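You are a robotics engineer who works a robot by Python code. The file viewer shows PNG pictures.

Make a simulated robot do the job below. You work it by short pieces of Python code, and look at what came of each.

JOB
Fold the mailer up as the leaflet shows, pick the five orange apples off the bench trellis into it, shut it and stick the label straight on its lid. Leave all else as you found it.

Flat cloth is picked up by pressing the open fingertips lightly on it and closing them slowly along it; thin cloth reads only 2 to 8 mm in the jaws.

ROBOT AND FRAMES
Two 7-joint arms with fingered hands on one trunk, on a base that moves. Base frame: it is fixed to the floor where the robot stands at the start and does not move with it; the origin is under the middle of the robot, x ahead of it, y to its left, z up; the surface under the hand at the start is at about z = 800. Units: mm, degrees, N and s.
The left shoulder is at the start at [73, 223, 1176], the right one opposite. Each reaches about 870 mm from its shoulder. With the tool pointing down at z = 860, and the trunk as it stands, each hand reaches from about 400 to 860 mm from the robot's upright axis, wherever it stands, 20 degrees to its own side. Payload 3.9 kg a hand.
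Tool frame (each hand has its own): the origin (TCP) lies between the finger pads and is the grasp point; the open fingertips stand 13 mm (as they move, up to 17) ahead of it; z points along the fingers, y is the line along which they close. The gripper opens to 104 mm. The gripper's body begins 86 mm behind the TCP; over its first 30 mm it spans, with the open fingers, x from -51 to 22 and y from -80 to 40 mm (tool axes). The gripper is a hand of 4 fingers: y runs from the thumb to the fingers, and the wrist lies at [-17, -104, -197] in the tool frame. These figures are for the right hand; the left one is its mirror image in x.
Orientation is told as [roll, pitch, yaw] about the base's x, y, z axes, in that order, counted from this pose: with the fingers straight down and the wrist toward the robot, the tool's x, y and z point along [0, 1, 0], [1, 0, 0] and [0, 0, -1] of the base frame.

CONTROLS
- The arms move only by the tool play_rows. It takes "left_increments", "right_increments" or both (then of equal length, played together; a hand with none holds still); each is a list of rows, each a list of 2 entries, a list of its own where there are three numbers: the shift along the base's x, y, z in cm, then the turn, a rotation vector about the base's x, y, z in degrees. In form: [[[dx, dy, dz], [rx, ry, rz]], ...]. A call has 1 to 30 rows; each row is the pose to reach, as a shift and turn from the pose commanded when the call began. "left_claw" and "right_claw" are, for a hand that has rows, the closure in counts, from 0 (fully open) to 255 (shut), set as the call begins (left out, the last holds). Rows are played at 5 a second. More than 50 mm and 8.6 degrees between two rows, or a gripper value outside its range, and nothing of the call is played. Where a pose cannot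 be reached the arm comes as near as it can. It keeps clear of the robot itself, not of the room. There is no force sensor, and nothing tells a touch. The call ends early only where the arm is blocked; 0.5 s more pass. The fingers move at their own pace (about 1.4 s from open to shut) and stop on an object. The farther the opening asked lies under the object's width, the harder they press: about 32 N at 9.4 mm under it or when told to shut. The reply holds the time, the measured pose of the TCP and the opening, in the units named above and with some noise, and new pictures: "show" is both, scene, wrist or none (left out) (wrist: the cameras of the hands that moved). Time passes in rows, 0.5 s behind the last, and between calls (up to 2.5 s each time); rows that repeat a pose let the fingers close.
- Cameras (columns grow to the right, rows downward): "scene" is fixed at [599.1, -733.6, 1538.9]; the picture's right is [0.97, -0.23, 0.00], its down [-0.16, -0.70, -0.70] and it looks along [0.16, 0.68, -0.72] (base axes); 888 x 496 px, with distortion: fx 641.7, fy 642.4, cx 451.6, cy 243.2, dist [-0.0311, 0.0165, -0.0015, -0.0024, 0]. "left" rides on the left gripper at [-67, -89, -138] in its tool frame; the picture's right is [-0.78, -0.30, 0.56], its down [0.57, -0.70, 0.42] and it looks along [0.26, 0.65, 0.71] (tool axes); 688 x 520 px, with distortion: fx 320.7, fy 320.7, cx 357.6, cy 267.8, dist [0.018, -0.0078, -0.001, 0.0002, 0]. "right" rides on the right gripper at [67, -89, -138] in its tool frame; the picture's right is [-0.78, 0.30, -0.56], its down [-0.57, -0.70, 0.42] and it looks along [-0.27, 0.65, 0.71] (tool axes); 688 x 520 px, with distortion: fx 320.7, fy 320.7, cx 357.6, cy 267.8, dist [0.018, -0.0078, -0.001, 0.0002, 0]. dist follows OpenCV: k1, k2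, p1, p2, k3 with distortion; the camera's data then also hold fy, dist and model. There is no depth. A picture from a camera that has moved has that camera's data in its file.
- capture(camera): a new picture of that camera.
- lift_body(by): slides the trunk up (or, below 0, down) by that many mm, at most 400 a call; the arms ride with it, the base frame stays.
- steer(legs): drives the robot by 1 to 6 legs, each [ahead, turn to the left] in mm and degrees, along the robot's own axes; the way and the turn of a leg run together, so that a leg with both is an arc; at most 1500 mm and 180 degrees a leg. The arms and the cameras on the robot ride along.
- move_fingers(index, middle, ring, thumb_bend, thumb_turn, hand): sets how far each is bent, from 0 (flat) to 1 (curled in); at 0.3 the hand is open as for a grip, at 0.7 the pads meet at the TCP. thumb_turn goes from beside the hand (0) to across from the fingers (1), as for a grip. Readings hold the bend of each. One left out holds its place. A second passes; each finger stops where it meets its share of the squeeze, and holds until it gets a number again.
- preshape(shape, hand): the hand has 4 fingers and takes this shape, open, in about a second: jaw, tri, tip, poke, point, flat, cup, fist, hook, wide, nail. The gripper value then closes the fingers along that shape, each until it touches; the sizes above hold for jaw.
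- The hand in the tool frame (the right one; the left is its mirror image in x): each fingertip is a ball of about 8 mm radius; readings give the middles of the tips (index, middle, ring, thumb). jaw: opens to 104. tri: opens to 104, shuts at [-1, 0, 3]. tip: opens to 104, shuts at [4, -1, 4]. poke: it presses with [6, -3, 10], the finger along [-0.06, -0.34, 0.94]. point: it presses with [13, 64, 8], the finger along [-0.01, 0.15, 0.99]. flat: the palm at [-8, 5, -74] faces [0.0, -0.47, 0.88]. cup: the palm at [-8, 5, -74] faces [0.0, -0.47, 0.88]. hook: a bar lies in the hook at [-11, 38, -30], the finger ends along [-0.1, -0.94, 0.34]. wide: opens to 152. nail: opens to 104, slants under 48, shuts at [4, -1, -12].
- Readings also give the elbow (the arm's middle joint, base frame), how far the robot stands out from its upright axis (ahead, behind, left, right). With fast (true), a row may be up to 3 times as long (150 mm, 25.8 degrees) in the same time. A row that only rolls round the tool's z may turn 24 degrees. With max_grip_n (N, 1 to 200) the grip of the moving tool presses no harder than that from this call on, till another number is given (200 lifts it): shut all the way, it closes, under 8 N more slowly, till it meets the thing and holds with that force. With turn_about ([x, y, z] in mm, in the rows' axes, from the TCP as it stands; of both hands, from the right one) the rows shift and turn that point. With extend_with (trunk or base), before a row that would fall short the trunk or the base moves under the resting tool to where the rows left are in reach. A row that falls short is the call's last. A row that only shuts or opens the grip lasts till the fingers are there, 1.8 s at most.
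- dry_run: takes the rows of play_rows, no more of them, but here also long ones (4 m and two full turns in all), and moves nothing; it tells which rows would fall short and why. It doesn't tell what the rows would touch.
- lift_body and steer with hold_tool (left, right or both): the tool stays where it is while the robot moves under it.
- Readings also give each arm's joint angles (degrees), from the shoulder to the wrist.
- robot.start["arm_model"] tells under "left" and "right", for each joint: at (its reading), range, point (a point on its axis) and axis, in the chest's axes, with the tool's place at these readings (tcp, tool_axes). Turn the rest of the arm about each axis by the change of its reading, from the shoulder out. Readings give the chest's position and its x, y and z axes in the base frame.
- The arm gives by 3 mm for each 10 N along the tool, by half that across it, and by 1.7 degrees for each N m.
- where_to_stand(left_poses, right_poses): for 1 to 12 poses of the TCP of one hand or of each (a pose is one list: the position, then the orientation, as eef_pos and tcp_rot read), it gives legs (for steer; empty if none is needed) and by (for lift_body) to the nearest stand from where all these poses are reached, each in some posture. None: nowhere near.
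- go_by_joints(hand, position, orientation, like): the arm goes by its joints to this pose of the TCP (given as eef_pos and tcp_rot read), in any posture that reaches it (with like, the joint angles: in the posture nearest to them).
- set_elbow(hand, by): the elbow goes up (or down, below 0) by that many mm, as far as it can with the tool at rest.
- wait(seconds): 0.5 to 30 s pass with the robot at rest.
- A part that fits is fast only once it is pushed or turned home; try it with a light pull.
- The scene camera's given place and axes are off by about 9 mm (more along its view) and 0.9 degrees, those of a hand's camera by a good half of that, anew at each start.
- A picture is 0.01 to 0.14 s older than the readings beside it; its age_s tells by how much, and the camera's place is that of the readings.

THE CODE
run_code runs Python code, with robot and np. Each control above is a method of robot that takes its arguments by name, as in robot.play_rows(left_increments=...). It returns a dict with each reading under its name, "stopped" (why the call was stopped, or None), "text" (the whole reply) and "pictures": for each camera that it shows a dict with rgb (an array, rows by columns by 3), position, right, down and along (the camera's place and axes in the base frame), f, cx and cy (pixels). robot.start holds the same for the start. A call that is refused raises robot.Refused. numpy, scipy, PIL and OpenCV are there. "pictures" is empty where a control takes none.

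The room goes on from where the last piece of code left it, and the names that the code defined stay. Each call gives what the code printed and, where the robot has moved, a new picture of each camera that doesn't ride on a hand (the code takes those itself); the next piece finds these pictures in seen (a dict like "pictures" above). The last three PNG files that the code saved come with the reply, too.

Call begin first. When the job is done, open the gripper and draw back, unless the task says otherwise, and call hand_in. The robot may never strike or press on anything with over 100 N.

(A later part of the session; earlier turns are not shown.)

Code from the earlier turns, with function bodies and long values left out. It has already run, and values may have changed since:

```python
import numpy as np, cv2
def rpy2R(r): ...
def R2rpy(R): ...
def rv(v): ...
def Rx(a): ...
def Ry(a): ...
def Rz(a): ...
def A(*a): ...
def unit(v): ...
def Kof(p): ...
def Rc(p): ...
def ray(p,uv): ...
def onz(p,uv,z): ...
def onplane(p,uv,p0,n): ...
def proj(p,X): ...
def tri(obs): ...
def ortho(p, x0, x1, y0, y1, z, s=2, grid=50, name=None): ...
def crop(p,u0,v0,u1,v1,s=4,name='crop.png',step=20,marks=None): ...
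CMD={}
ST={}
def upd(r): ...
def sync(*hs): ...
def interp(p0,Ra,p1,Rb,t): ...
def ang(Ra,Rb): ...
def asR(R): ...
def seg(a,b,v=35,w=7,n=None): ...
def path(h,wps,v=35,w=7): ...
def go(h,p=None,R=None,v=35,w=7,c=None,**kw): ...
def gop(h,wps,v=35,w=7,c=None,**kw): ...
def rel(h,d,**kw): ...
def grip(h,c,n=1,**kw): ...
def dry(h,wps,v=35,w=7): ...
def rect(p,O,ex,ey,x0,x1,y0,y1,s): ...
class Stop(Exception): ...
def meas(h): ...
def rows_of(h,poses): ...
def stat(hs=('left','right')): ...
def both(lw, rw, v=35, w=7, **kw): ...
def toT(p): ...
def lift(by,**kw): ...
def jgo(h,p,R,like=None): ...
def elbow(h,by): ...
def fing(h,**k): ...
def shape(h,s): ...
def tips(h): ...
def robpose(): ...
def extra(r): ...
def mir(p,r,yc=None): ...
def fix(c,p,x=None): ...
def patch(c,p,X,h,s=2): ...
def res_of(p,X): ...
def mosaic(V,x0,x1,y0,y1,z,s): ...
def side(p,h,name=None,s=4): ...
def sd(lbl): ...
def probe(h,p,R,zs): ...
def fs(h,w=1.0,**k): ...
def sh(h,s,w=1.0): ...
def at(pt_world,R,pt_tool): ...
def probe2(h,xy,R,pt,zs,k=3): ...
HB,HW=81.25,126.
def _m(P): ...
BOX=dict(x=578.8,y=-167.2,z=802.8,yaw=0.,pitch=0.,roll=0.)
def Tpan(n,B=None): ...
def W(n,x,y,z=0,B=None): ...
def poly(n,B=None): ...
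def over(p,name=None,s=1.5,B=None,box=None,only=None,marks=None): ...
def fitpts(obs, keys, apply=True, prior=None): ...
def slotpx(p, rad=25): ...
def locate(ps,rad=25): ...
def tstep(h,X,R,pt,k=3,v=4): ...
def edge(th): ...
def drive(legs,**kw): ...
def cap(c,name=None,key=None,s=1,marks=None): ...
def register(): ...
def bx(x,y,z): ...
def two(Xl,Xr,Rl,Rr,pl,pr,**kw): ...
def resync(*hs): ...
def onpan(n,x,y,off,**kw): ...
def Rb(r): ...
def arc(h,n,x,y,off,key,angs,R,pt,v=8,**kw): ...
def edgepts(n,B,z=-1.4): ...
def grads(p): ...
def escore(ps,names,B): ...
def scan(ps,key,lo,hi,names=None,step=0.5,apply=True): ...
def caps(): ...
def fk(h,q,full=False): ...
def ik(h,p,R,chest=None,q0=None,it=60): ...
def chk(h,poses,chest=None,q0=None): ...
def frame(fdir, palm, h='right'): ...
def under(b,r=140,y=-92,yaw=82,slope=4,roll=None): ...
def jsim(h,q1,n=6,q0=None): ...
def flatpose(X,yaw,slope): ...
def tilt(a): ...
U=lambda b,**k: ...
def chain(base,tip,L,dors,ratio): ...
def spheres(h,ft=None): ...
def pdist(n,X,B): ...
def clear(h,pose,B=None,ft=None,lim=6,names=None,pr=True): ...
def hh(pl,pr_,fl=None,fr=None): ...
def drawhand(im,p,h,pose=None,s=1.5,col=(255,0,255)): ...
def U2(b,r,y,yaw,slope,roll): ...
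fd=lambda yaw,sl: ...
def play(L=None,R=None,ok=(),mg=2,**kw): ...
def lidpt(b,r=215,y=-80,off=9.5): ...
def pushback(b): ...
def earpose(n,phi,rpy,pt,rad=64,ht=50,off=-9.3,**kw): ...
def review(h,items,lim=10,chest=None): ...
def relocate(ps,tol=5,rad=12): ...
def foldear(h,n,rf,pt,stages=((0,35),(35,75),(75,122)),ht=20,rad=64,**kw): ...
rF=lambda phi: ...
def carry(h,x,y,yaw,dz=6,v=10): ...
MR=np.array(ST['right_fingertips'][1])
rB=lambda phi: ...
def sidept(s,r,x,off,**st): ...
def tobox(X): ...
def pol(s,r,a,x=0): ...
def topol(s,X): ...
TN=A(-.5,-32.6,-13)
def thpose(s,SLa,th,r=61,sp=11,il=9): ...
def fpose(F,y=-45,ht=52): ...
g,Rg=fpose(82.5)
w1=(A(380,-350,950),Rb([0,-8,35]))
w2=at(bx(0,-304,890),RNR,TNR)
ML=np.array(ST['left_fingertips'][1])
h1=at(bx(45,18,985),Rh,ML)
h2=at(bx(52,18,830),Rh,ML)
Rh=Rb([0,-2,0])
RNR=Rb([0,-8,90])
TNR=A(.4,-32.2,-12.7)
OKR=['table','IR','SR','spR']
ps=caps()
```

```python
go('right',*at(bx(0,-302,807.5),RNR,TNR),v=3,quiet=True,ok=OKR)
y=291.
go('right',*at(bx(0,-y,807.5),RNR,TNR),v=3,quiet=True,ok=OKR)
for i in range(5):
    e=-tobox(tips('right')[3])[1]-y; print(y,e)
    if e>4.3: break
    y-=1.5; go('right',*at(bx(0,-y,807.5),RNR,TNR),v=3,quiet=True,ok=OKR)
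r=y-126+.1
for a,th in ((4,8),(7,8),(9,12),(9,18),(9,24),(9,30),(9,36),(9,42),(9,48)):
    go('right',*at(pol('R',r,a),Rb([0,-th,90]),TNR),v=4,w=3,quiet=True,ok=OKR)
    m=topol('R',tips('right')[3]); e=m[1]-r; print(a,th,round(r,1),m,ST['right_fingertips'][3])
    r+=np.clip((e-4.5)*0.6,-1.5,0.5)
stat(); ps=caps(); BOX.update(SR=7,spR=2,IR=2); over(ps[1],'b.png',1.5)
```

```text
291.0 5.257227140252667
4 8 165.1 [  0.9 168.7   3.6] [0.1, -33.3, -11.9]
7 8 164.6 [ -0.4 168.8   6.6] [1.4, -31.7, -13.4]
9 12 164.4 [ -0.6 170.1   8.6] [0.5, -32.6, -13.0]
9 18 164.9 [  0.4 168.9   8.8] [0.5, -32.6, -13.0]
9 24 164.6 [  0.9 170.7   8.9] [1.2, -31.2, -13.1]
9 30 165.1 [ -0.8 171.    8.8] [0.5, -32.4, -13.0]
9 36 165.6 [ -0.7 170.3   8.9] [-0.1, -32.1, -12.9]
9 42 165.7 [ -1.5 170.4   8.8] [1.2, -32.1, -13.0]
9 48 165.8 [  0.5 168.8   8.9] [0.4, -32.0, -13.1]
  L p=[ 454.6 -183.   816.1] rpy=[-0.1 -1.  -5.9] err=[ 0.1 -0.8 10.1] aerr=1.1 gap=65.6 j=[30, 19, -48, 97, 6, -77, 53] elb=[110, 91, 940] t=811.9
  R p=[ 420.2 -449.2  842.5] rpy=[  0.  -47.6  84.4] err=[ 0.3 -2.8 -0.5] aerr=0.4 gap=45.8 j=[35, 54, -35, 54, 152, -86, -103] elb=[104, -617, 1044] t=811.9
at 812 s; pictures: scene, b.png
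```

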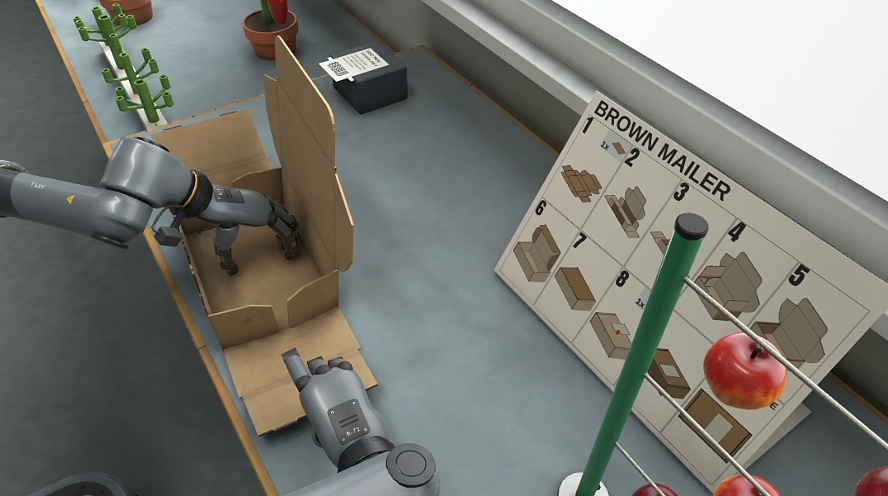

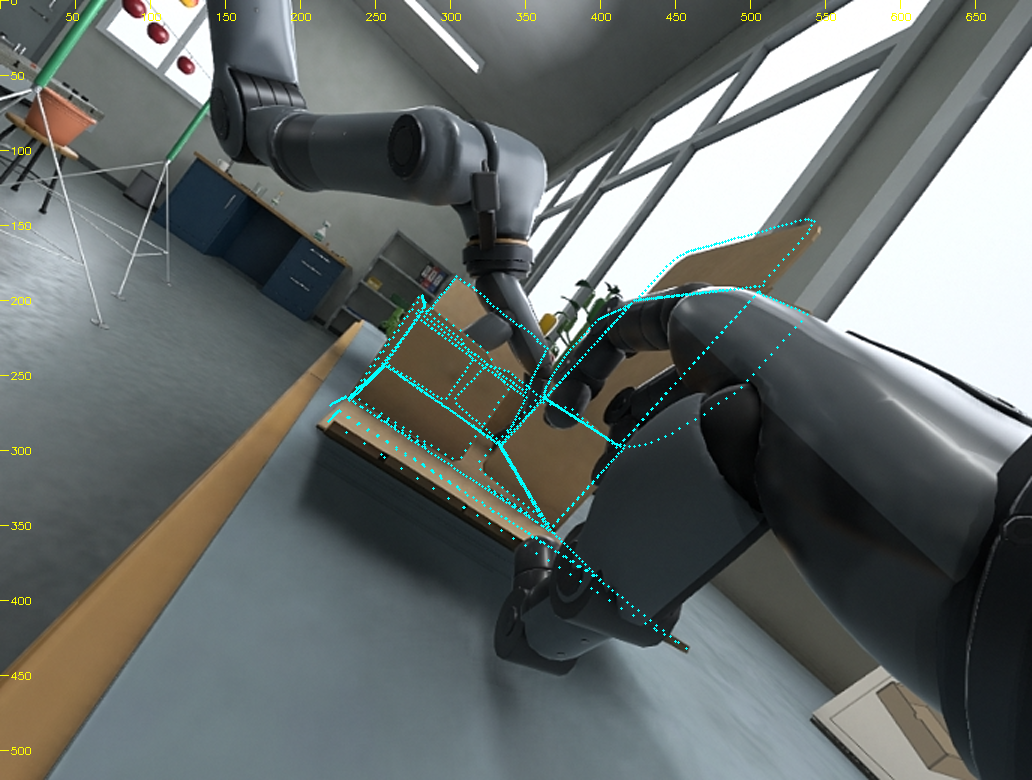

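```python
for r,a,th in ((165,11,52),(162.5,13,56),(159,16,58),(156,19,58),(152,23,58),(149,28,58)):
    go('right',*at(pol('R',r,a),Rb([0,-th,90]),TNR),v=4,w=3,quiet=True,ok=OKR)
    m=topol('R',tips('right')[3]); print(a,th,round(r,1),m,ST['right_joint angles'][4])
ps=caps(); BOX.update(SR=27,spR=5,IR=4); scan(ps,'SR',-2,40,names=['SR','IR']); over(ps[1],'a.png',1.5)
if BOX['SR']>15:
    gop('right',[thpose('R',a,th,sp=8,il=6)[0] for a,th in ((33,58),(42,54),(52,50),(62,46))],v=6,w=2,ok=OKR)
    BOX.update(SR=62,spR=8,IR=6); ps=caps(); over(ps[0],'b.png',1.5); over(ps[1],'c.png',1.5)
    for a in (70,80,88): print(a,clear('left',meas('left'),{**BOX,'SR':a},lim=40,names=['IR','SR'],pr=False))
```

```text
11 52 165 [  0.3 169.6  10.5] 149.0
13 56 162.5 [ -1.1 167.8  13. ] 147.9
16 58 159 [ -1.  163.9  16. ] 143.7
19 58 156 [  1.2 161.   18.8] 144.2
23 58 152 [  0.1 151.7  23.1] 142.2
28 58 149 [ -0.5 150.   28. ] 142.5
scan SR 15.5 peak/median 1.5
  R p=[ 427.4 -345.5  948.5] rpy=[ -0.1 -45.8  84.6] err=[-2.2 -0.4  0.7] aerr=0.2 gap=45.9 j=[28, 51, -18, 86, 135, -71, -77] elb=[79, -619, 1025] t=821.9
70 table:th3=4
80 table:th3=4
88 table:th3=4 IR:cam=33
at 822 s; pictures: scene, a.png, b.png, c.png
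```

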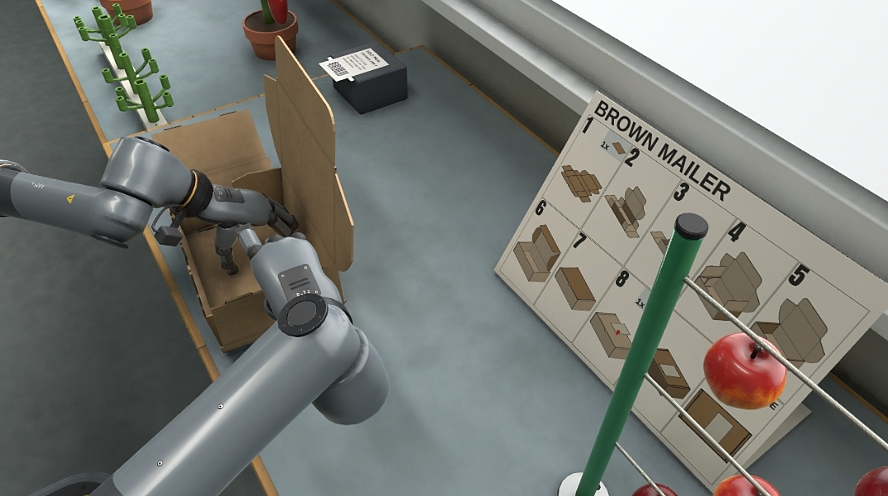

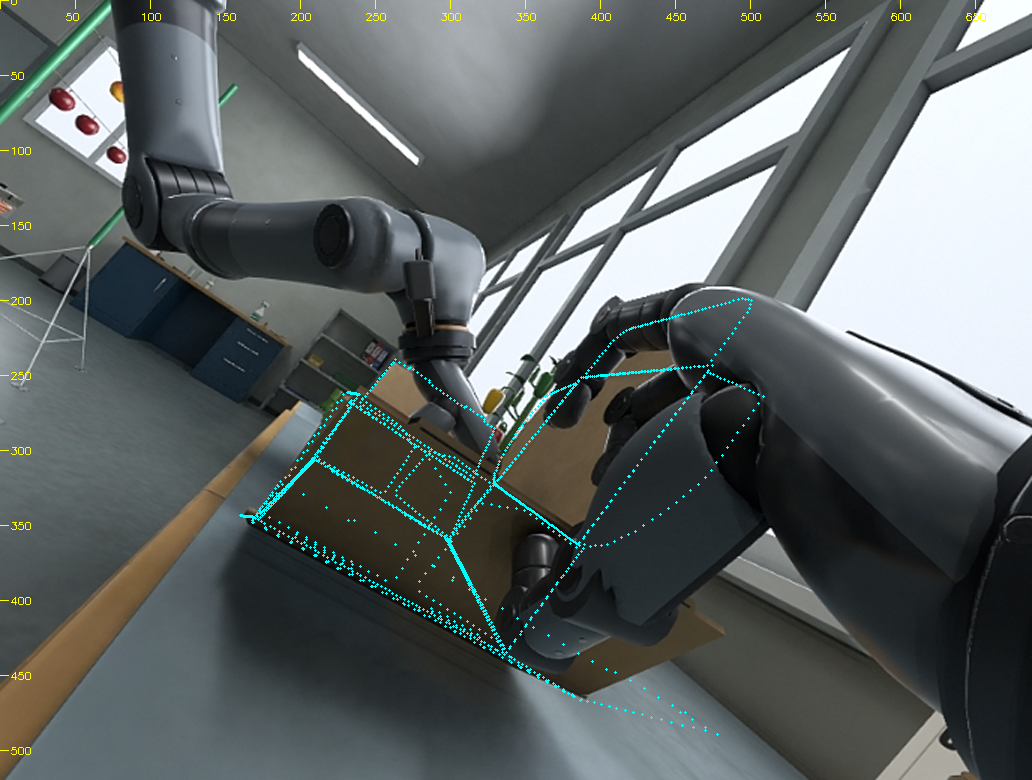

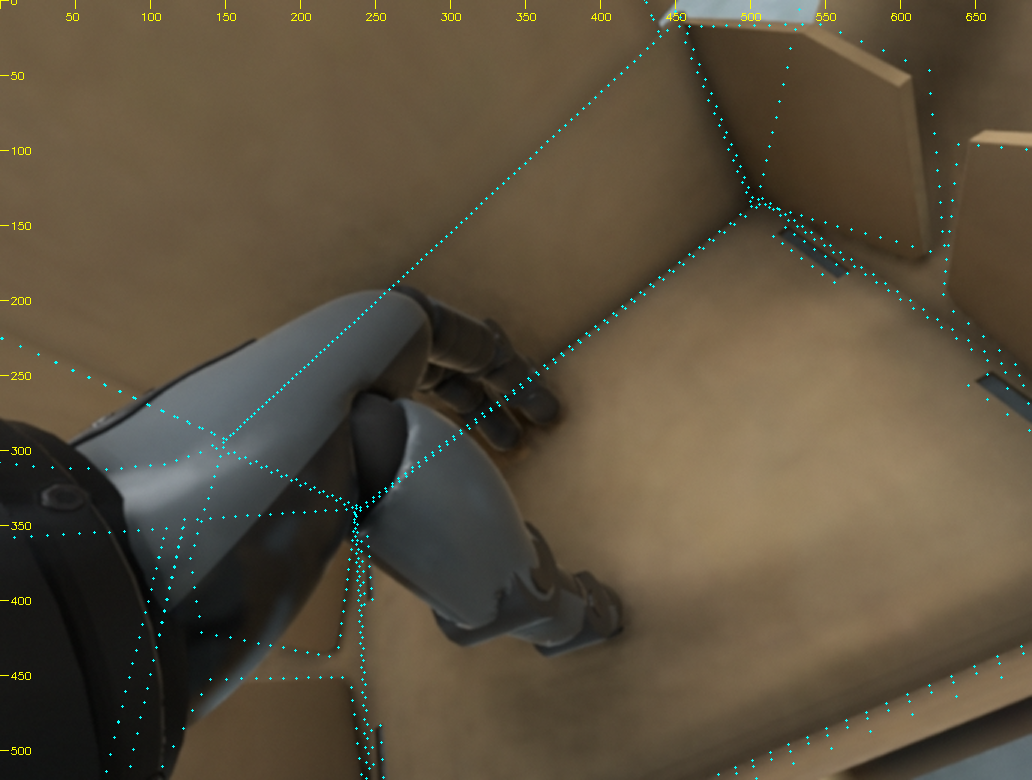

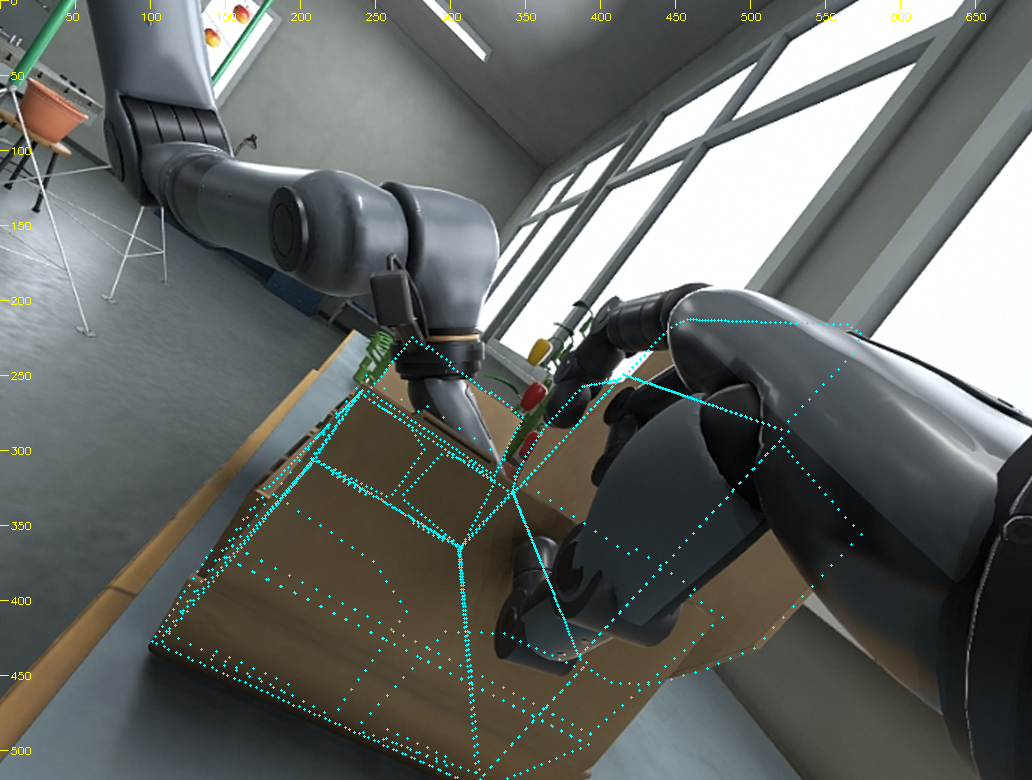

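```python
gop('right',[thpose('R',a,th,sp=8,il=6)[0] for a,th in ((70,43),(78,40),(86,38),(90,36))],v=6,w=2,ok=OKR)
BOX.update(SR=90,spR=8,IR=6,eFR=89,eBR=89); ps=caps(); over(ps[0],'a.png',1.5)
gop('right',[thpose('R',a,th,sp=8,il=6)[0] for a,th in ((82,38),(74,40),(66,42),(58,44),(50,44))],v=10,w=3,ok=OKR,quiet=True)
rel('right',Rz(BOX['yaw'])@A(0,-45,30),v=15,ok=OKR)
BOX.update(SR=56,spR=2,IR=2); upd(robot.wait(seconds=1)); ps=caps(); scan(ps,'SR',45,90,names=['SR','IR']); scan(ps,'eFR',75,100); scan(ps,'eBR',75,100); scan(ps,'B',75,95,names=['lid','tuck','wL','wR']); scan(ps,'F',78,95,names=['F'],apply=False)
over(ps[0],'b.png',1.5); over(ps[1],'c.png',1.5)
```

```text
R p=[ 436.2 -274.1  957.3] rpy=[  0.1 -36.1  84.7] err=[-0.2  0.   1.1] aerr=0.2 gap=46.7 j=[36, 51, -28, 95, 124, -60, -64] elb=[112, -612, 1044] t=825.3
  R p=[ 423.1 -415.6  959.8] rpy=[ -0.1 -43.9  84.4] err=[ 0.2 -0.2 -0.9] aerr=0.3 gap=46.2 j=[27, 56, -14, 82, 138, -78, -78] elb=[68, -639, 1046] t=829.9
scan SR 49.5 peak/median 1.4
scan eFR 83.0 peak/median 1.6
scan eBR 89.0 peak/median 1.8
scan B 83.5 peak/median 2.3
scan F 84.0 peak/median 1.5
at 831 s; pictures: scene, a.png, b.png, c.png
```

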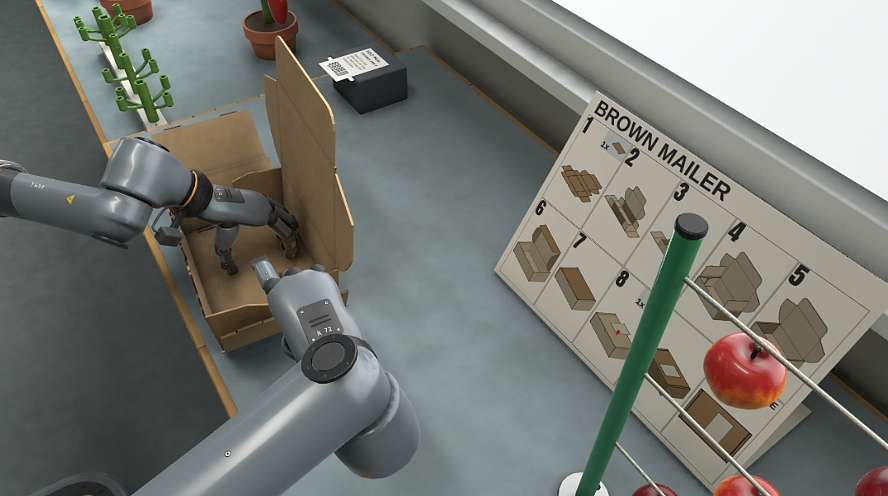

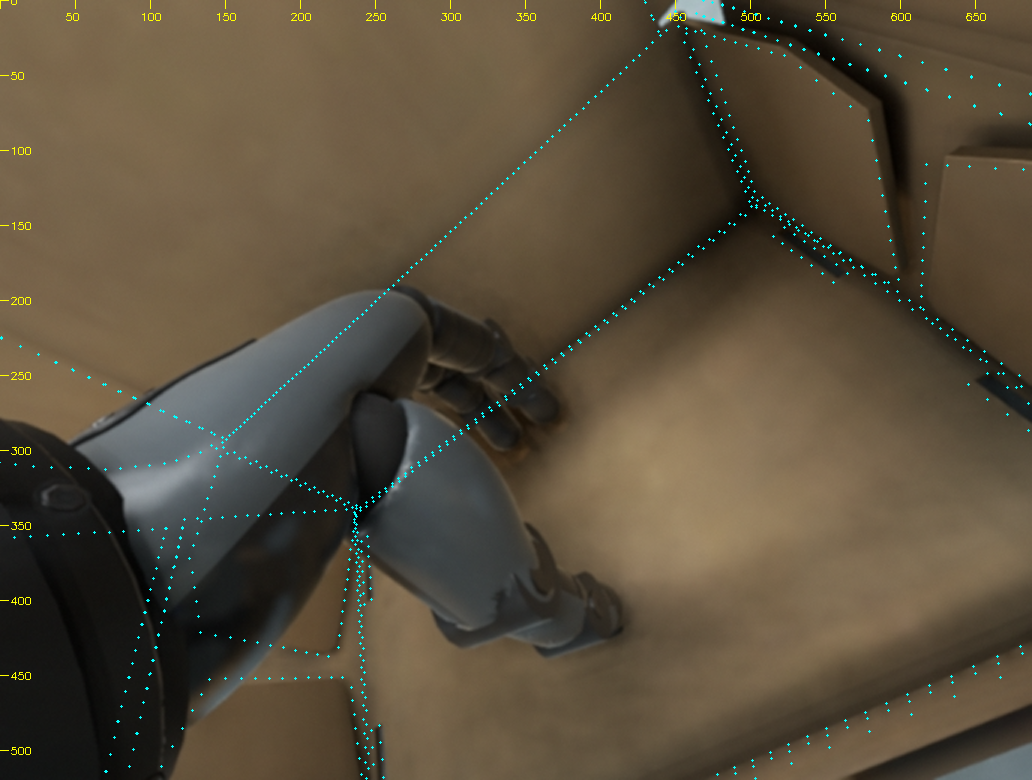

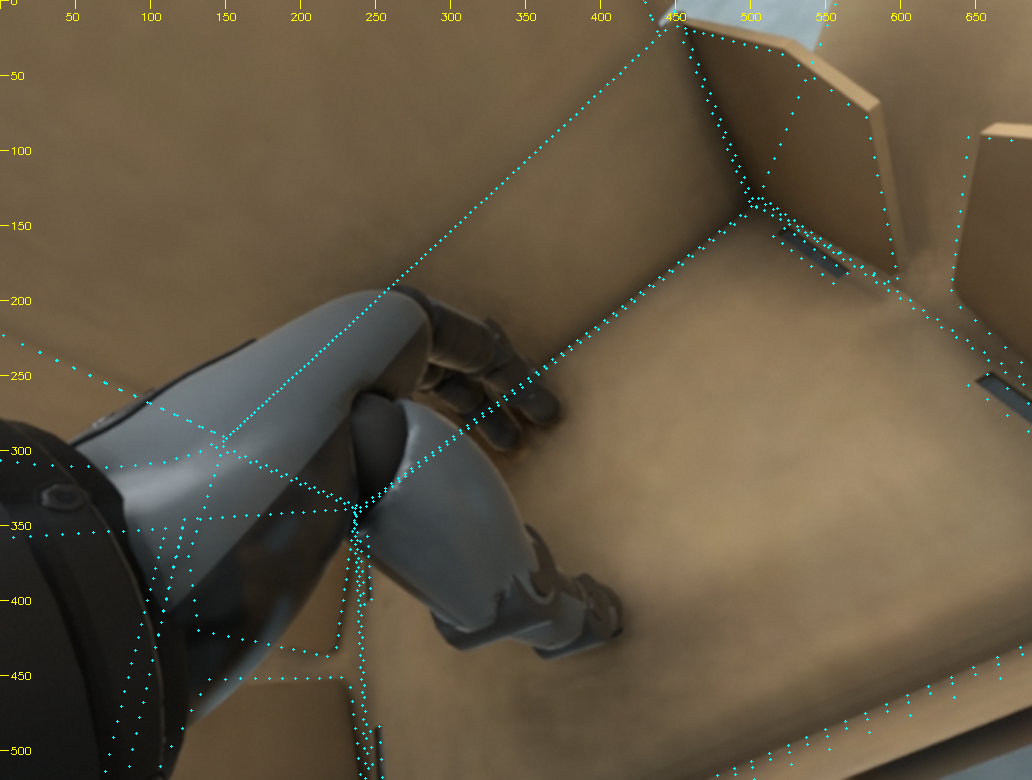

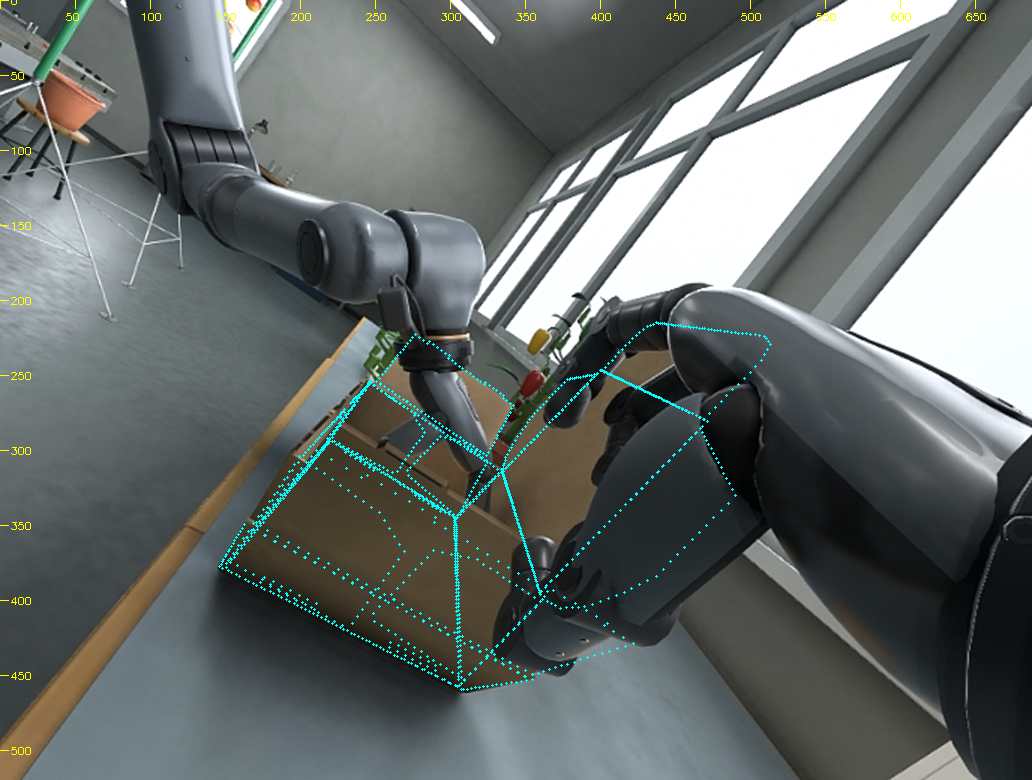

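```python
BOX['SR']=54.
rel('right',Rz(BOX['yaw'])@A(0,-20,40),v=20,quiet=True)
sh('right','flat',1.2); sh('right','jaw',1.2); grip('right',0,n=3); print(ST['right_fingertips'])
go('left',*at(bx(52,18,822),Rh,ML),v=3,ok=['base'],quiet=True)
go('left',*at(bx(52,58,822),Rh,ML),v=15,quiet=True)
ps=caps(); relocate(ps)
go('left',*at(bx(52,58,813),Rh,ML),v=5,ok=['base'],quiet=True)
go('left',*at(bx(52,58,805),Rh,ML),v=2,ok=['base'])
def jawtips(D,h):
    t=(120-D)/103.; f=lambda a,b,zb=0:A(*a)*(1-t)+A(*b)*t+A(0,0,zb*4*t*(1-t))
    T=np.array([f((12,59,3),(7,8,4),.5),f((-11,60,4),(-11,8,4),.5),f((-35,60,0),(-30,8,0),.5),f((0,-60,1),(0,-9,3),1)])
    return T*A(1 if h=='right' else -1,1,1)
def clawof(D): return int(round(np.clip(255*(1-(D-16.5)/103.5),0,255)))
def bend(s,S,b):
    sp=min(b*.6,90) if b<150 else 90
    return {'S'+s:S,'sp'+s:sp,'I'+s:b-sp}
def rollpose(s,S,b,th,D,r=60,x0=-8):
    h='left' if s=='L' else 'right'; sg=1 if s=='L' else -1; st=bend(s,S,b); T=jawtips(D,h)
    return at(sidept(s,r,x0+11,-9.5,**st),Rb([0,-th,-90*sg]),T[1]),st,T
def pinchpose(s,g,zt,r=58,x0=-8,ut=136.2):
    h='left' if s=='L' else 'right'; sg=1 if s=='L' else -1; st=bend(s,90,90+g)
    f=tobox(sidept(s,r,0,-9.5,**st)); du=ut-abs(f[1]); dz=f[2]-zt; D=np.hypot(du,dz); T=jawtips(D,h)
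    th=np.degrees(np.arctan2(dz,du)+np.arctan2(T[1][2]-T[3][2],D))
    return at(bx(x0,sg*ut,zt),Rb([0,-th,-90*sg]),T[3]),st,T,D,th
def rev2(h,items):
    q=None; o='left' if h=='right' else 'right'
    for it in items:
        pose,st,T=it[:3]; B={**BOX,**st}; q,e,a,el,wr=ik(h,*pose,None,q)
        print({k:round(v) for k,v in st.items()},np.round(it[3:]),clear(h,pose,B,ft=T,lim=7,pr=False),'|',hh(CMD[o],pose,None,T) if h=='right' else hh(pose,CMD[o],T,None),'|',clear(o,meas(o),B,lim=25,names=list(st),pr=False),'| q',np.round(q).astype(int),f'e={e:.0f}' if e>1 else '')
def stageA(s): return [rollpose(s,S,b,th,120) for S,b,th in ((48,2,48),(60,10,45),(75,13,40),(90,15,35),(91,35,30),(91,55,27),(91,75,25),(91,88,25))]
def stageB(s): return [pinchpose(s,g,zt) for g,zt in ((0,855),(15,848),(28,842),(38,838),(46,835),(53,832),(60,830),(67,827),(73,825),(79,824),(85,823),(90,823))]
rev2('right',stageA('R')+stageB('R'))
```

```text
flat [0.0, 0.0, 0.0, 0.7, 0.0] [[16.7, 95.1, -24.6], [-10.4, 104.1, -19.0], [-38.8, 97.3, -22.9], [40.9, 56.2, -46.5]]
jaw [0.3, 0.3, 0.3, 0.33, 0.98] [[12.1, 57.0, 3.3], [-11.1, 59.2, 4.0], [-34.7, 59.6, -0.3], [-0.7, -60.7, 1.1]]
  R p=[ 420.6 -435.1 1001.1] rpy=[ -0.1 -43.9  84.4] err=[-0.5  0.2  0.4] aerr=0.3 gap=100.5 j=[28, 60, -12, 83, 141, -80, -75] elb=[67, -651, 1063] t=837.2
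[[12.1, 57.0, 3.3], [-11.1, 59.2, 4.0], [-34.7, 59.6, -0.3], [-0.7, -60.7, 1.1]]
slots 1
  L p=[ 458.1 -144.8  815.9] rpy=[-0.3 -1.2 -5.5] err=[-0.2 -2.4  8.4] aerr=0.9 gap=67.7 j=[27, 23, -44, 100, 8, -75, 50] elb=[102, 118, 941] t=841.9
{'SR': 48, 'spR': 1, 'IR': 1} [] IR:mid2=-4 | L.cam-R.idx3=199 | table:th3=4 | q [ 24  40   1  64 122 -95 -88] 
{'SR': 60, 'spR': 6, 'IR': 4} [] IR:mid3=0 | L.cam-R.idx3=166 | table:th3=4 | q [ 21  39   1  75 119 -91 -80] 
{'SR': 75, 'spR': 8, 'IR': 5} [] IR:mid3=0 | L.cam-R.idx3=130 | table:th3=4 | q [ 21  39  -1  85 115 -85 -73] 
{'SR': 90, 'spR': 9, 'IR': 6} [] IR:mid3=0 | L.cam-R.idx3=95 | table:th3=4 | q [ 23  40  -6  92 110 -80 -66] 
{'SR': 91, 'spR': 21, 'IR': 14} [] IR:mid3=0 | L.cam-R.idx3=77 | table:th3=4 | q [ 25  41 -11  95 106 -77 -62] 
{'SR': 91, 'spR': 33, 'IR': 22} [] IR:mid3=0 | L.cam-R.idx3=68 | table:th3=4 | q [ 26  41 -15  96 103 -74 -60] 
{'SR': 91, 'spR': 45, 'IR': 30} [] IR:mid3=0 | L.cam-R.idx3=67 | table:th3=4 | q [ 27  40 -18  95 101 -72 -60] 
{'SR': 91, 'spR': 53, 'IR': 35} [] IR:mid3=0 | L.cam-R.idx2=71 | table:th3=4 | q [ 27  39 -19  94 100 -72 -61] 
{'SR': 90, 'spR': 54, 'IR': 36} [83. 29.] eFR:th3=-5 IR:mid3=0 SR:th3=1 | L.cam-R.idx1=67 | table:th3=4 | q [ 26  37 -17  94 100 -71 -62] 
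{'SR': 90, 'spR': 63, 'IR': 42} [80. 22.] eFR:th3=-5 IR:mid3=0 SR:th3=1 | L.cam-R.idx1=68 | table:th3=4 | q [ 28  39 -22  95  97 -70 -58] 
{'SR': 90, 'spR': 71, 'IR': 47} [75. 18.] eFR:th3=-5 IR:idx3=0 SR:th3=1 | L.th1-R.mid1=71 | table:th3=4 | q [ 30  41 -27  95  94 -69 -56] 
{'SR': 90, 'spR': 77, 'IR': 51} [70. 14.] eFR:th3=-5 IR:idx3=0 SR:th3=1 | L.th1-R.mid1=71 | table:th3=4 | q [ 32  43 -31  96  93 -68 -53] 
{'SR': 90, 'spR': 82, 'IR': 54} [65. 11.] eFR:th3=-5 IR:idx3=0 SR:th3=1 | L.th1-R.mid1=72 | table:th3=4 | q [ 34  44 -34  96  91 -67 -51] 
{'SR': 90, 'spR': 86, 'IR': 57} [60.  9.] eFR:th3=-5 IR:idx3=0 SR:th3=1 | L.th1-R.mid1=75 | table:th3=4 | q [ 36  45 -36  96  91 -66 -50] 
{'SR': 90, 'spR': 90, 'IR': 60} [54.  6.] eFR:th3=-5 IR:idx3=0 SR:th3=1 | L.cam-R.idx1=77 | table:th3=4 | q [ 38  46 -39  96  90 -66 -48] 
{'SR': 90, 'spR': 90, 'IR': 67} [48.  5.] eFR:th3=-5 IR:idx3=0 SR:th3=1 | L.cam-R.idx1=79 | table:th3=4 | q [ 38  47 -41  96  90 -65 -48] 
{'SR': 90, 'spR': 90, 'IR': 73} [43.  4.] eFR:th3=-5 IR:idx3=0 SR:th3=1 | L.cam-R.idx1=81 | table:th3=4 | q [ 39  48 -42  96  90 -65 -48] 
{'SR': 90, 'spR': 90, 'IR': 79} [37.  2.] eFR:th3=-5 IR:idx3=0 SR:th3=1 | L.cam-R.idx1=83 | table:th3=4 | q [ 40  48 -43  96  90 -65 -47] 
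{'SR': 90, 'spR': 90, 'IR': 85} [31.  1.] eFR:th3=-5 IR:idx3=0 SR:th3=1 | L.cam-R.idx1=84 | table:th3=4 | q [ 41  49 -45  96  89 -65 -46] 
{'SR': 90, 'spR': 90, 'IR': 90} [26. -1.] eFR:th3=-5 IR:idx3=0 SR:th3=1 eBR:ring3=5 | L.cam-R.idx1=85 | table:th3=4 | q [ 42  50 -47  97  89 -65 -45]
at 842 s; pictures: scene
```

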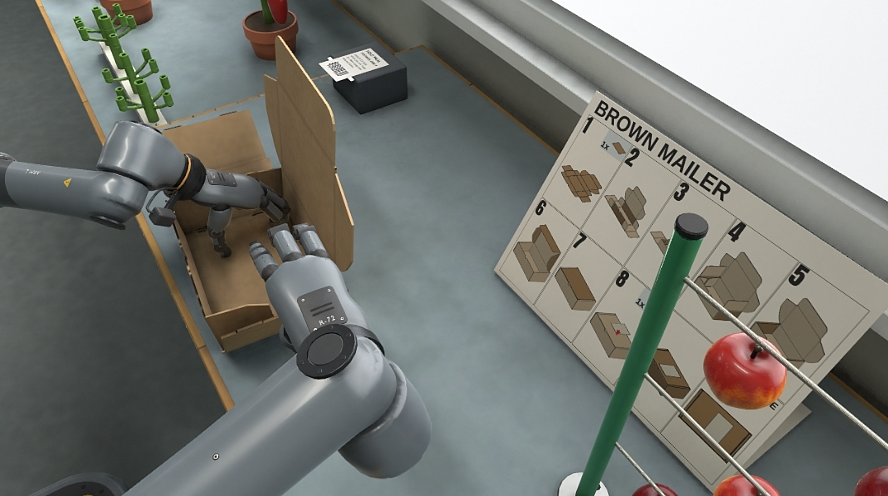

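```python
Q=Rz(BOX['yaw']); SA=stageA('R'); p0,R0_=SA[0][0]
gop('right',[(p0+Q@A(0,-28,70),R0_),(p0+Q@A(0,-28,5),R0_)],v=20)
ps=caps(); over(ps[1],'a.png',1.5)
gop('right',[x[0] for x in SA[:4]],v=7,w=2,ok=OKR+['eFR','eBR'])
BOX.update(SA[3][1]); BOX.update(eFR=89,eBR=89); ps=caps(); over(ps[0],'b.png',1.5)
gop('right',[x[0] for x in SA[4:6]],v=6,w=2,ok=OKR+['eFR','eBR'])
BOX.update(SA[5][1]); ps=caps(); over(ps[1],'c.png',1.5); print(ST['right_fingertips']); stat()
```

```text
R p=[ 406.2 -487.1  866.6] rpy=[ -0.1 -48.   84.8] err=[-1.4 -0.9 -0.7] aerr=0.2 gap=100.5 j=[27, 50, -12, 58, 136, -94, -94] elb=[80, -619, 1024] t=844.1
  R p=[ 419.1 -358.2  914.6] rpy=[ -0.2 -35.3  84.7] err=[-0.9 -0.7 -0.7] aerr=0.3 gap=103.5 j=[28, 55, -22, 90, 128, -69, -73] elb=[77, -631, 1038] t=849.2
  R p=[ 423.1 -321.1  903.7] rpy=[ -0.2 -27.2  84.5] err=[-0.4 -1.7  0.8] aerr=0.3 gap=103.0 j=[33, 55, -30, 96, 119, -62, -65] elb=[93, -624, 1048] t=851.2
[[12.1, 57.0, 3.3], [-11.5, 60.6, 3.6], [-34.7, 59.6, -0.3], [-0.7, -60.7, 1.1]]
  L p=[ 456.7 -142.5  816.1] rpy=[-0.1 -1.1 -5.6] err=[-1.6 -0.1  8.6] aerr=0.9 gap=65.0 j=[27, 23, -44, 100, 8, -75, 50] elb=[104, 116, 941] t=851.2
  R p=[ 423.1 -321.1  903.7] rpy=[ -0.2 -27.2  84.5] err=[-0.4 -1.7  0.8] aerr=0.3 gap=103.0 j=[33, 55, -30, 96, 119, -62, -65] elb=[93, -624, 1048] t=851.2
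at 851 s; pictures: scene, a.png, b.png, c.png
```

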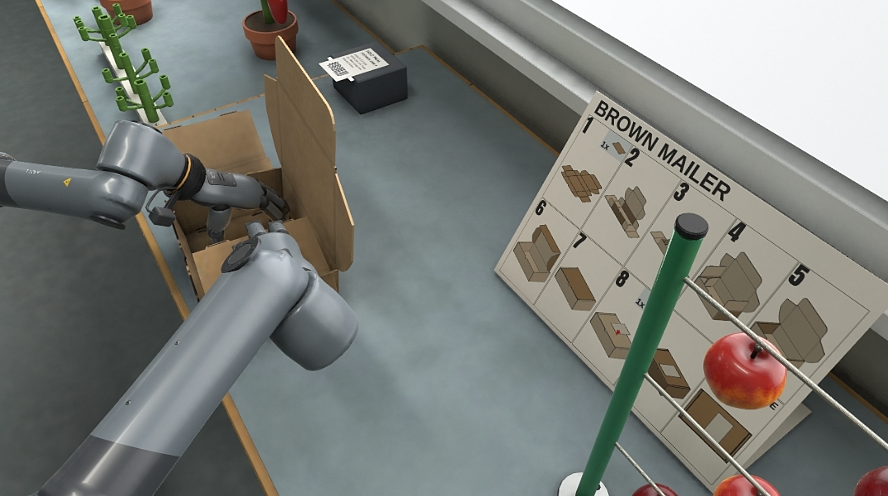

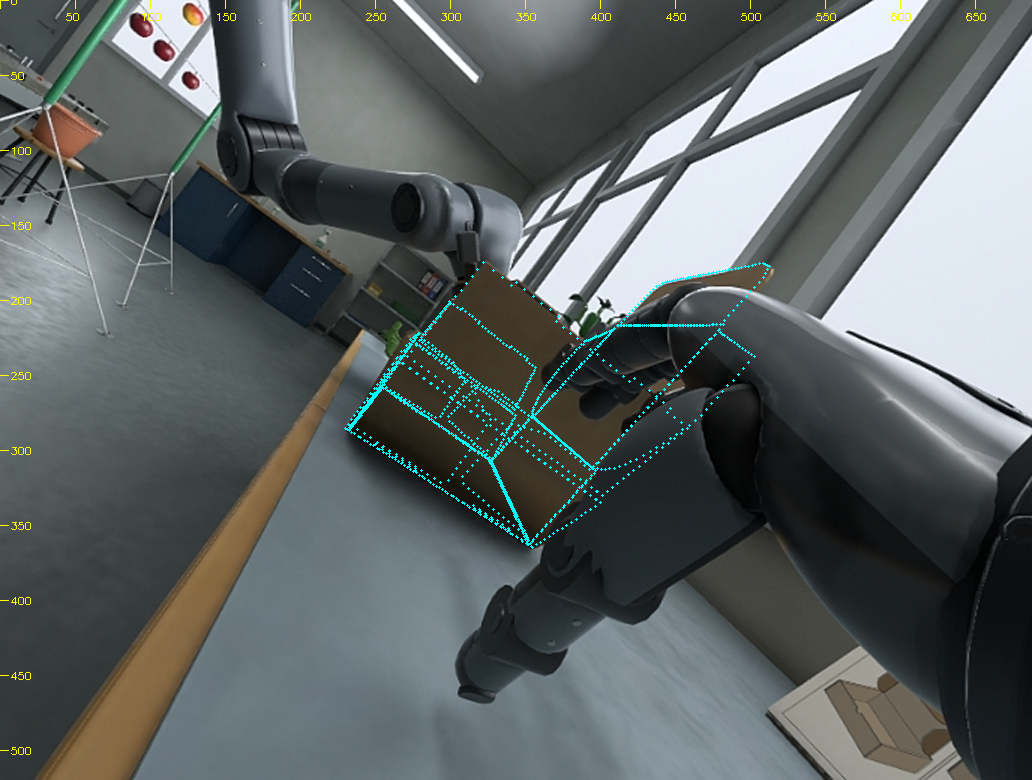

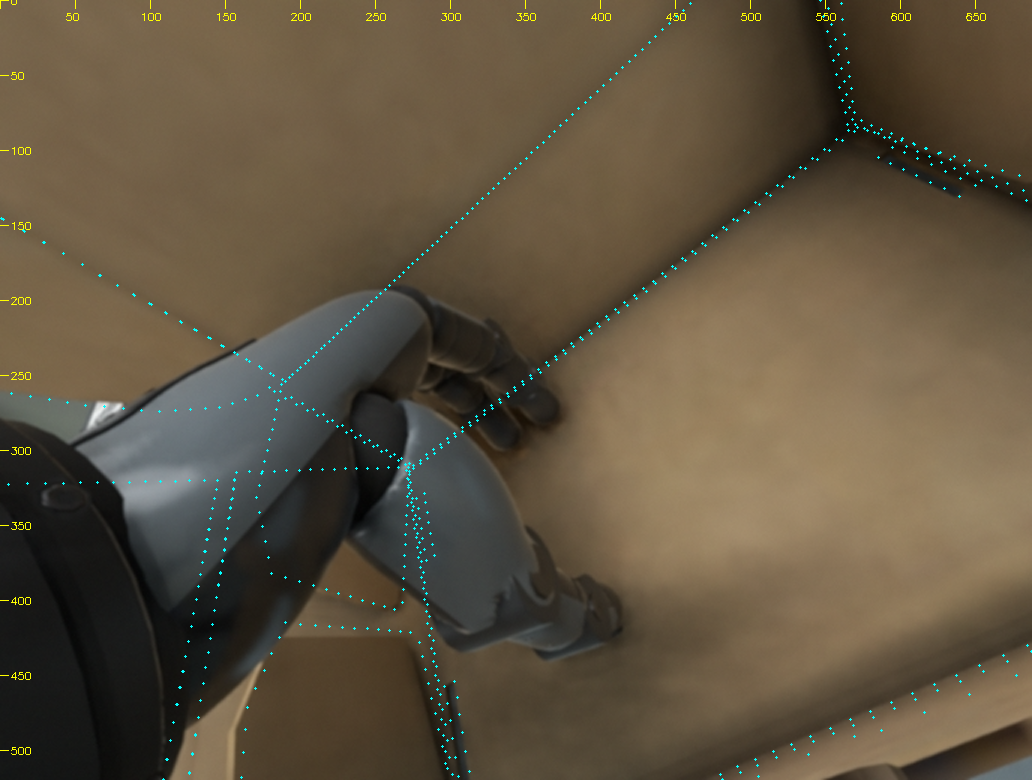

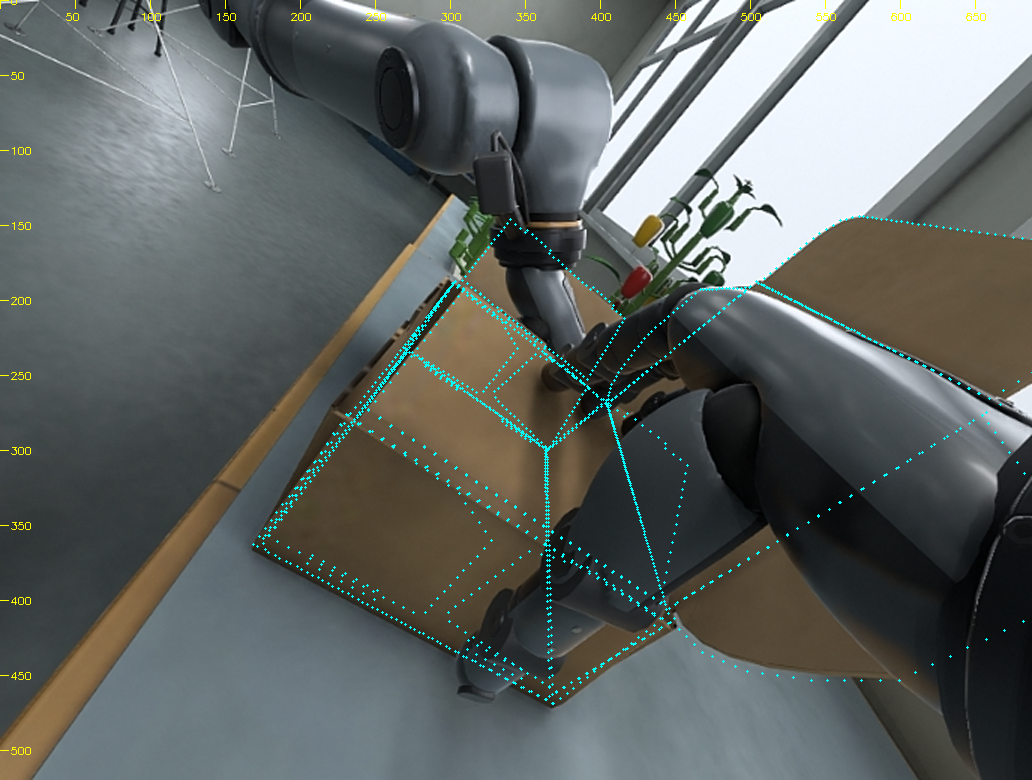

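```python
BOX['F']=84.; OKR2=OKR+['eFR','eBR','base']
gop('right',[x[0] for x in SA[6:8]],v=6,w=2,ok=OKR2)
BOX.update(SA[7][1])
# close the jaw with the fingertips staying where they are
for D,th in ((112,25),(104,26),(97,27),(90,28)):
    go('right',*rollpose('R',91,88,th,D,r=59)[0],v=6,ok=OKR2,quiet=True,c=clawof(D))
SB=stageB('R')
def stepB(h,it,ok,**k):
    pose,st,T,D,th=it; go(h,*pose,v=8,w=3,ok=ok,quiet=True,c=clawof(D),**k); BOX.update(st)
    t=tips(h); print(round(D),'err',meas(h)[0]-CMD[h][0],'gap',ST[h+'_finger_gap'],'mid',tobox(t[1]),'thumb',tobox(t[3]))
for it in SB[:3]: stepB('right',it,OKR2)
ps=caps(); over(ps[1],'c.png',1.5); crop(ps[1],100,150,520,500,2.5,'b.png',None); over(ps[0],'a.png',1.5)
```

```text
R p=[ 425.6 -304.4  872.8] rpy=[ -0.2 -25.1  84.5] err=[ 0.5 -1.3  0.4] aerr=0.2 gap=103.7 j=[33, 52, -33, 94, 114, -60, -65] elb=[102, -615, 1035] t=853.1
83 err [-0.   0.1  0.4] gap 68.9 mid [  3.1 -63.4 893.6] thumb [  -8.9 -136.4  854.8]
80 err [-0.6 -1.9  1.8] gap 56.4 mid [  3.2 -67.4 878.2] thumb [  -8.7 -136.6  850.4]
75 err [-0.2  0.1 -0.2] gap 59.4 mid [  3.  -65.  864.2] thumb [  -7.8 -137.1  841.2]
at 860 s; pictures: scene, c.png, b.png, a.png
```

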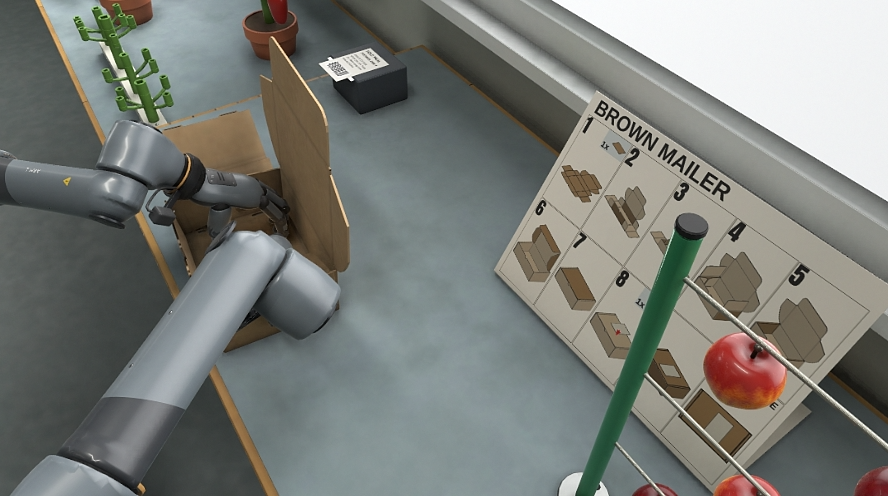

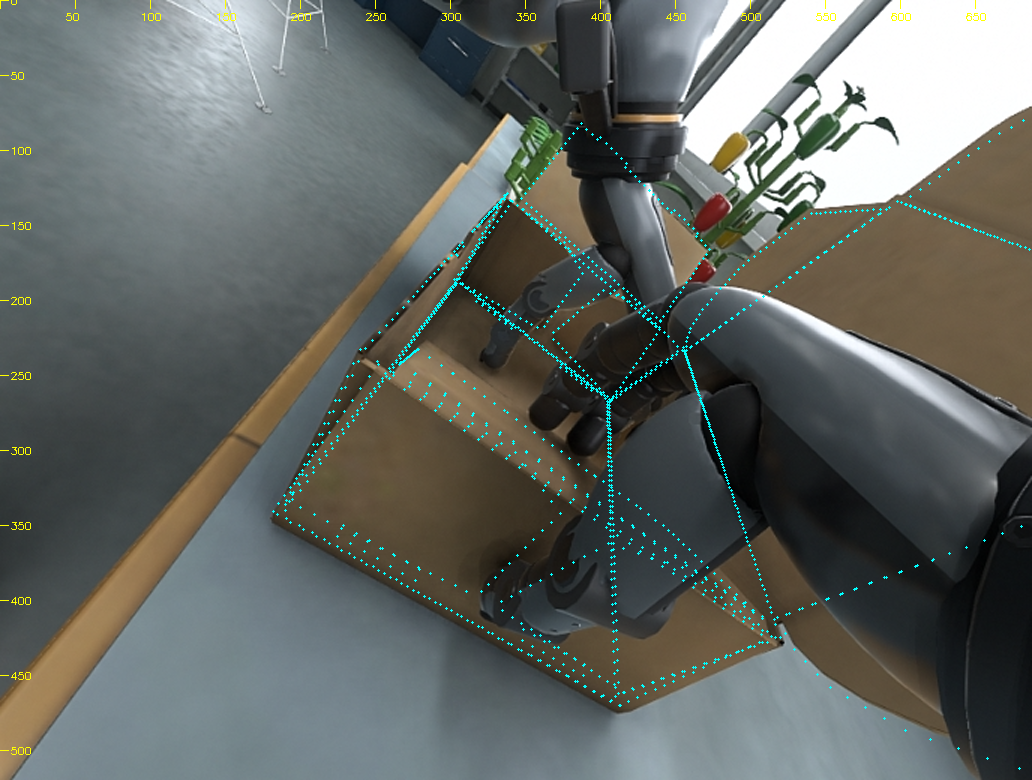

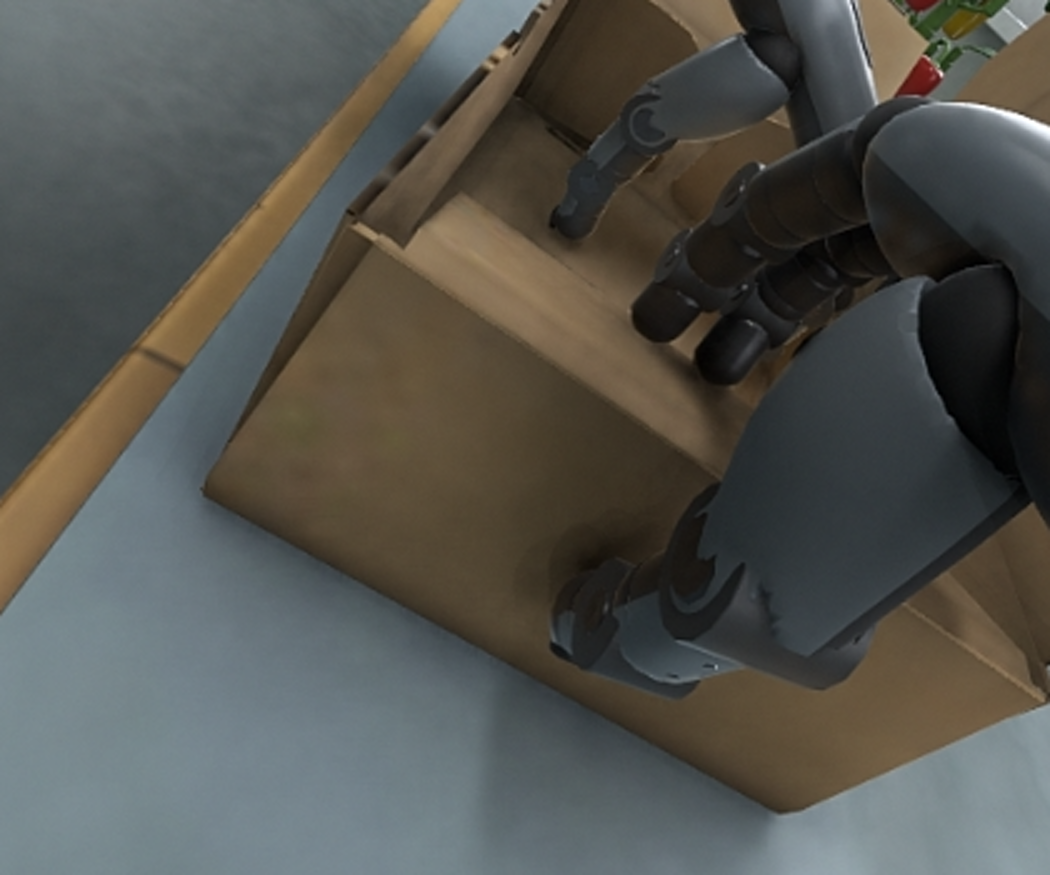

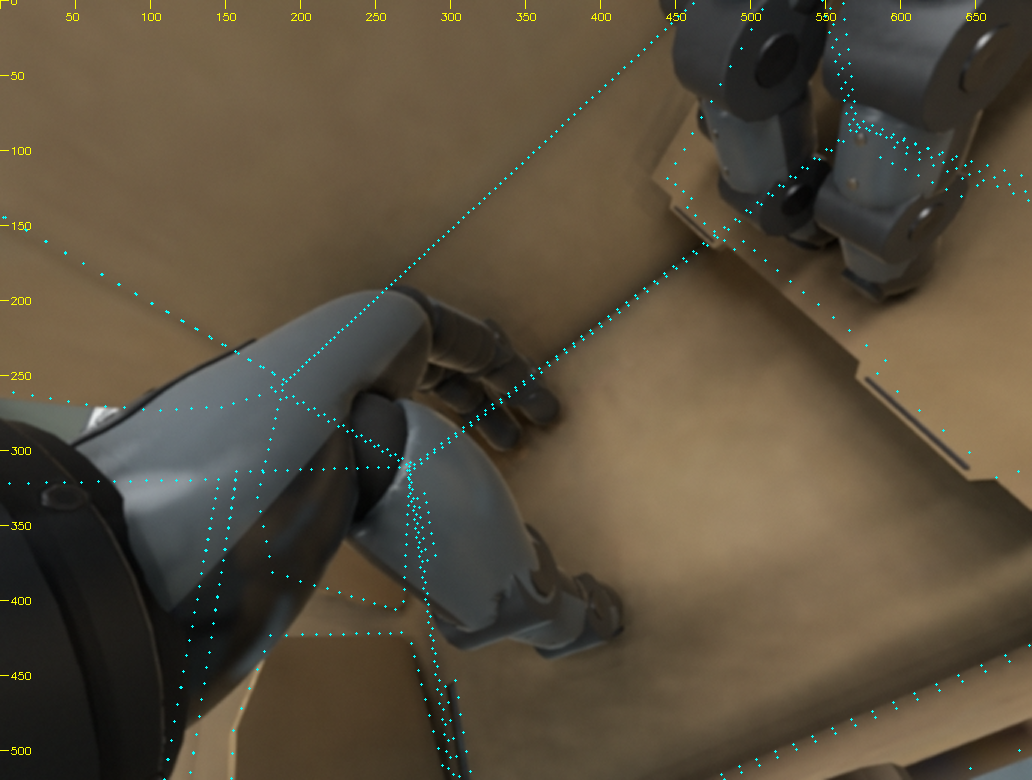

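```python
scan(ps,'B',78,95,names=['lid','tuck','wL','wR'])
for it in SB[3:9]: stepB('right',it,OKR2)
ps=caps(); crop(ps[1],100,150,520,500,2.5,'b.png',None); over(ps[0],'a.png',1.5)
```

```text
scan B 85.0 peak/median 3.2
70 err [-0.2 -0.8  0.6] gap 51.0 mid [  2.2 -69.8 854.2] thumb [  -7.9 -134.7  839.1]
65 err [-0.5  0.   1.8] gap 46.9 mid [  2.1 -72.2 848. ] thumb [  -8.1 -135.5  836.8]
60 err [-1.5 -0.5  0.4] gap 45.3 mid [  1.4 -76.4 840.6] thumb [  -8.8 -135.9  832.6]
54 err [-1.1 -1.5  0.3] gap 37.2 mid [  2.6 -86.2 835.8] thumb [  -8.9 -134.3  831.4]
48 err [-0.5 -2.7  0.9] gap 30.4 mid [  3.7 -93.  831.8] thumb [  -8.8 -135.1  829.1]
43 err [-0.6 -1.4 -0.1] gap 27.2 mid [  2.9 -95.9 828.6] thumb [  -9.5 -134.5  826.7]
at 864 s; pictures: scene, b.png, a.png
```

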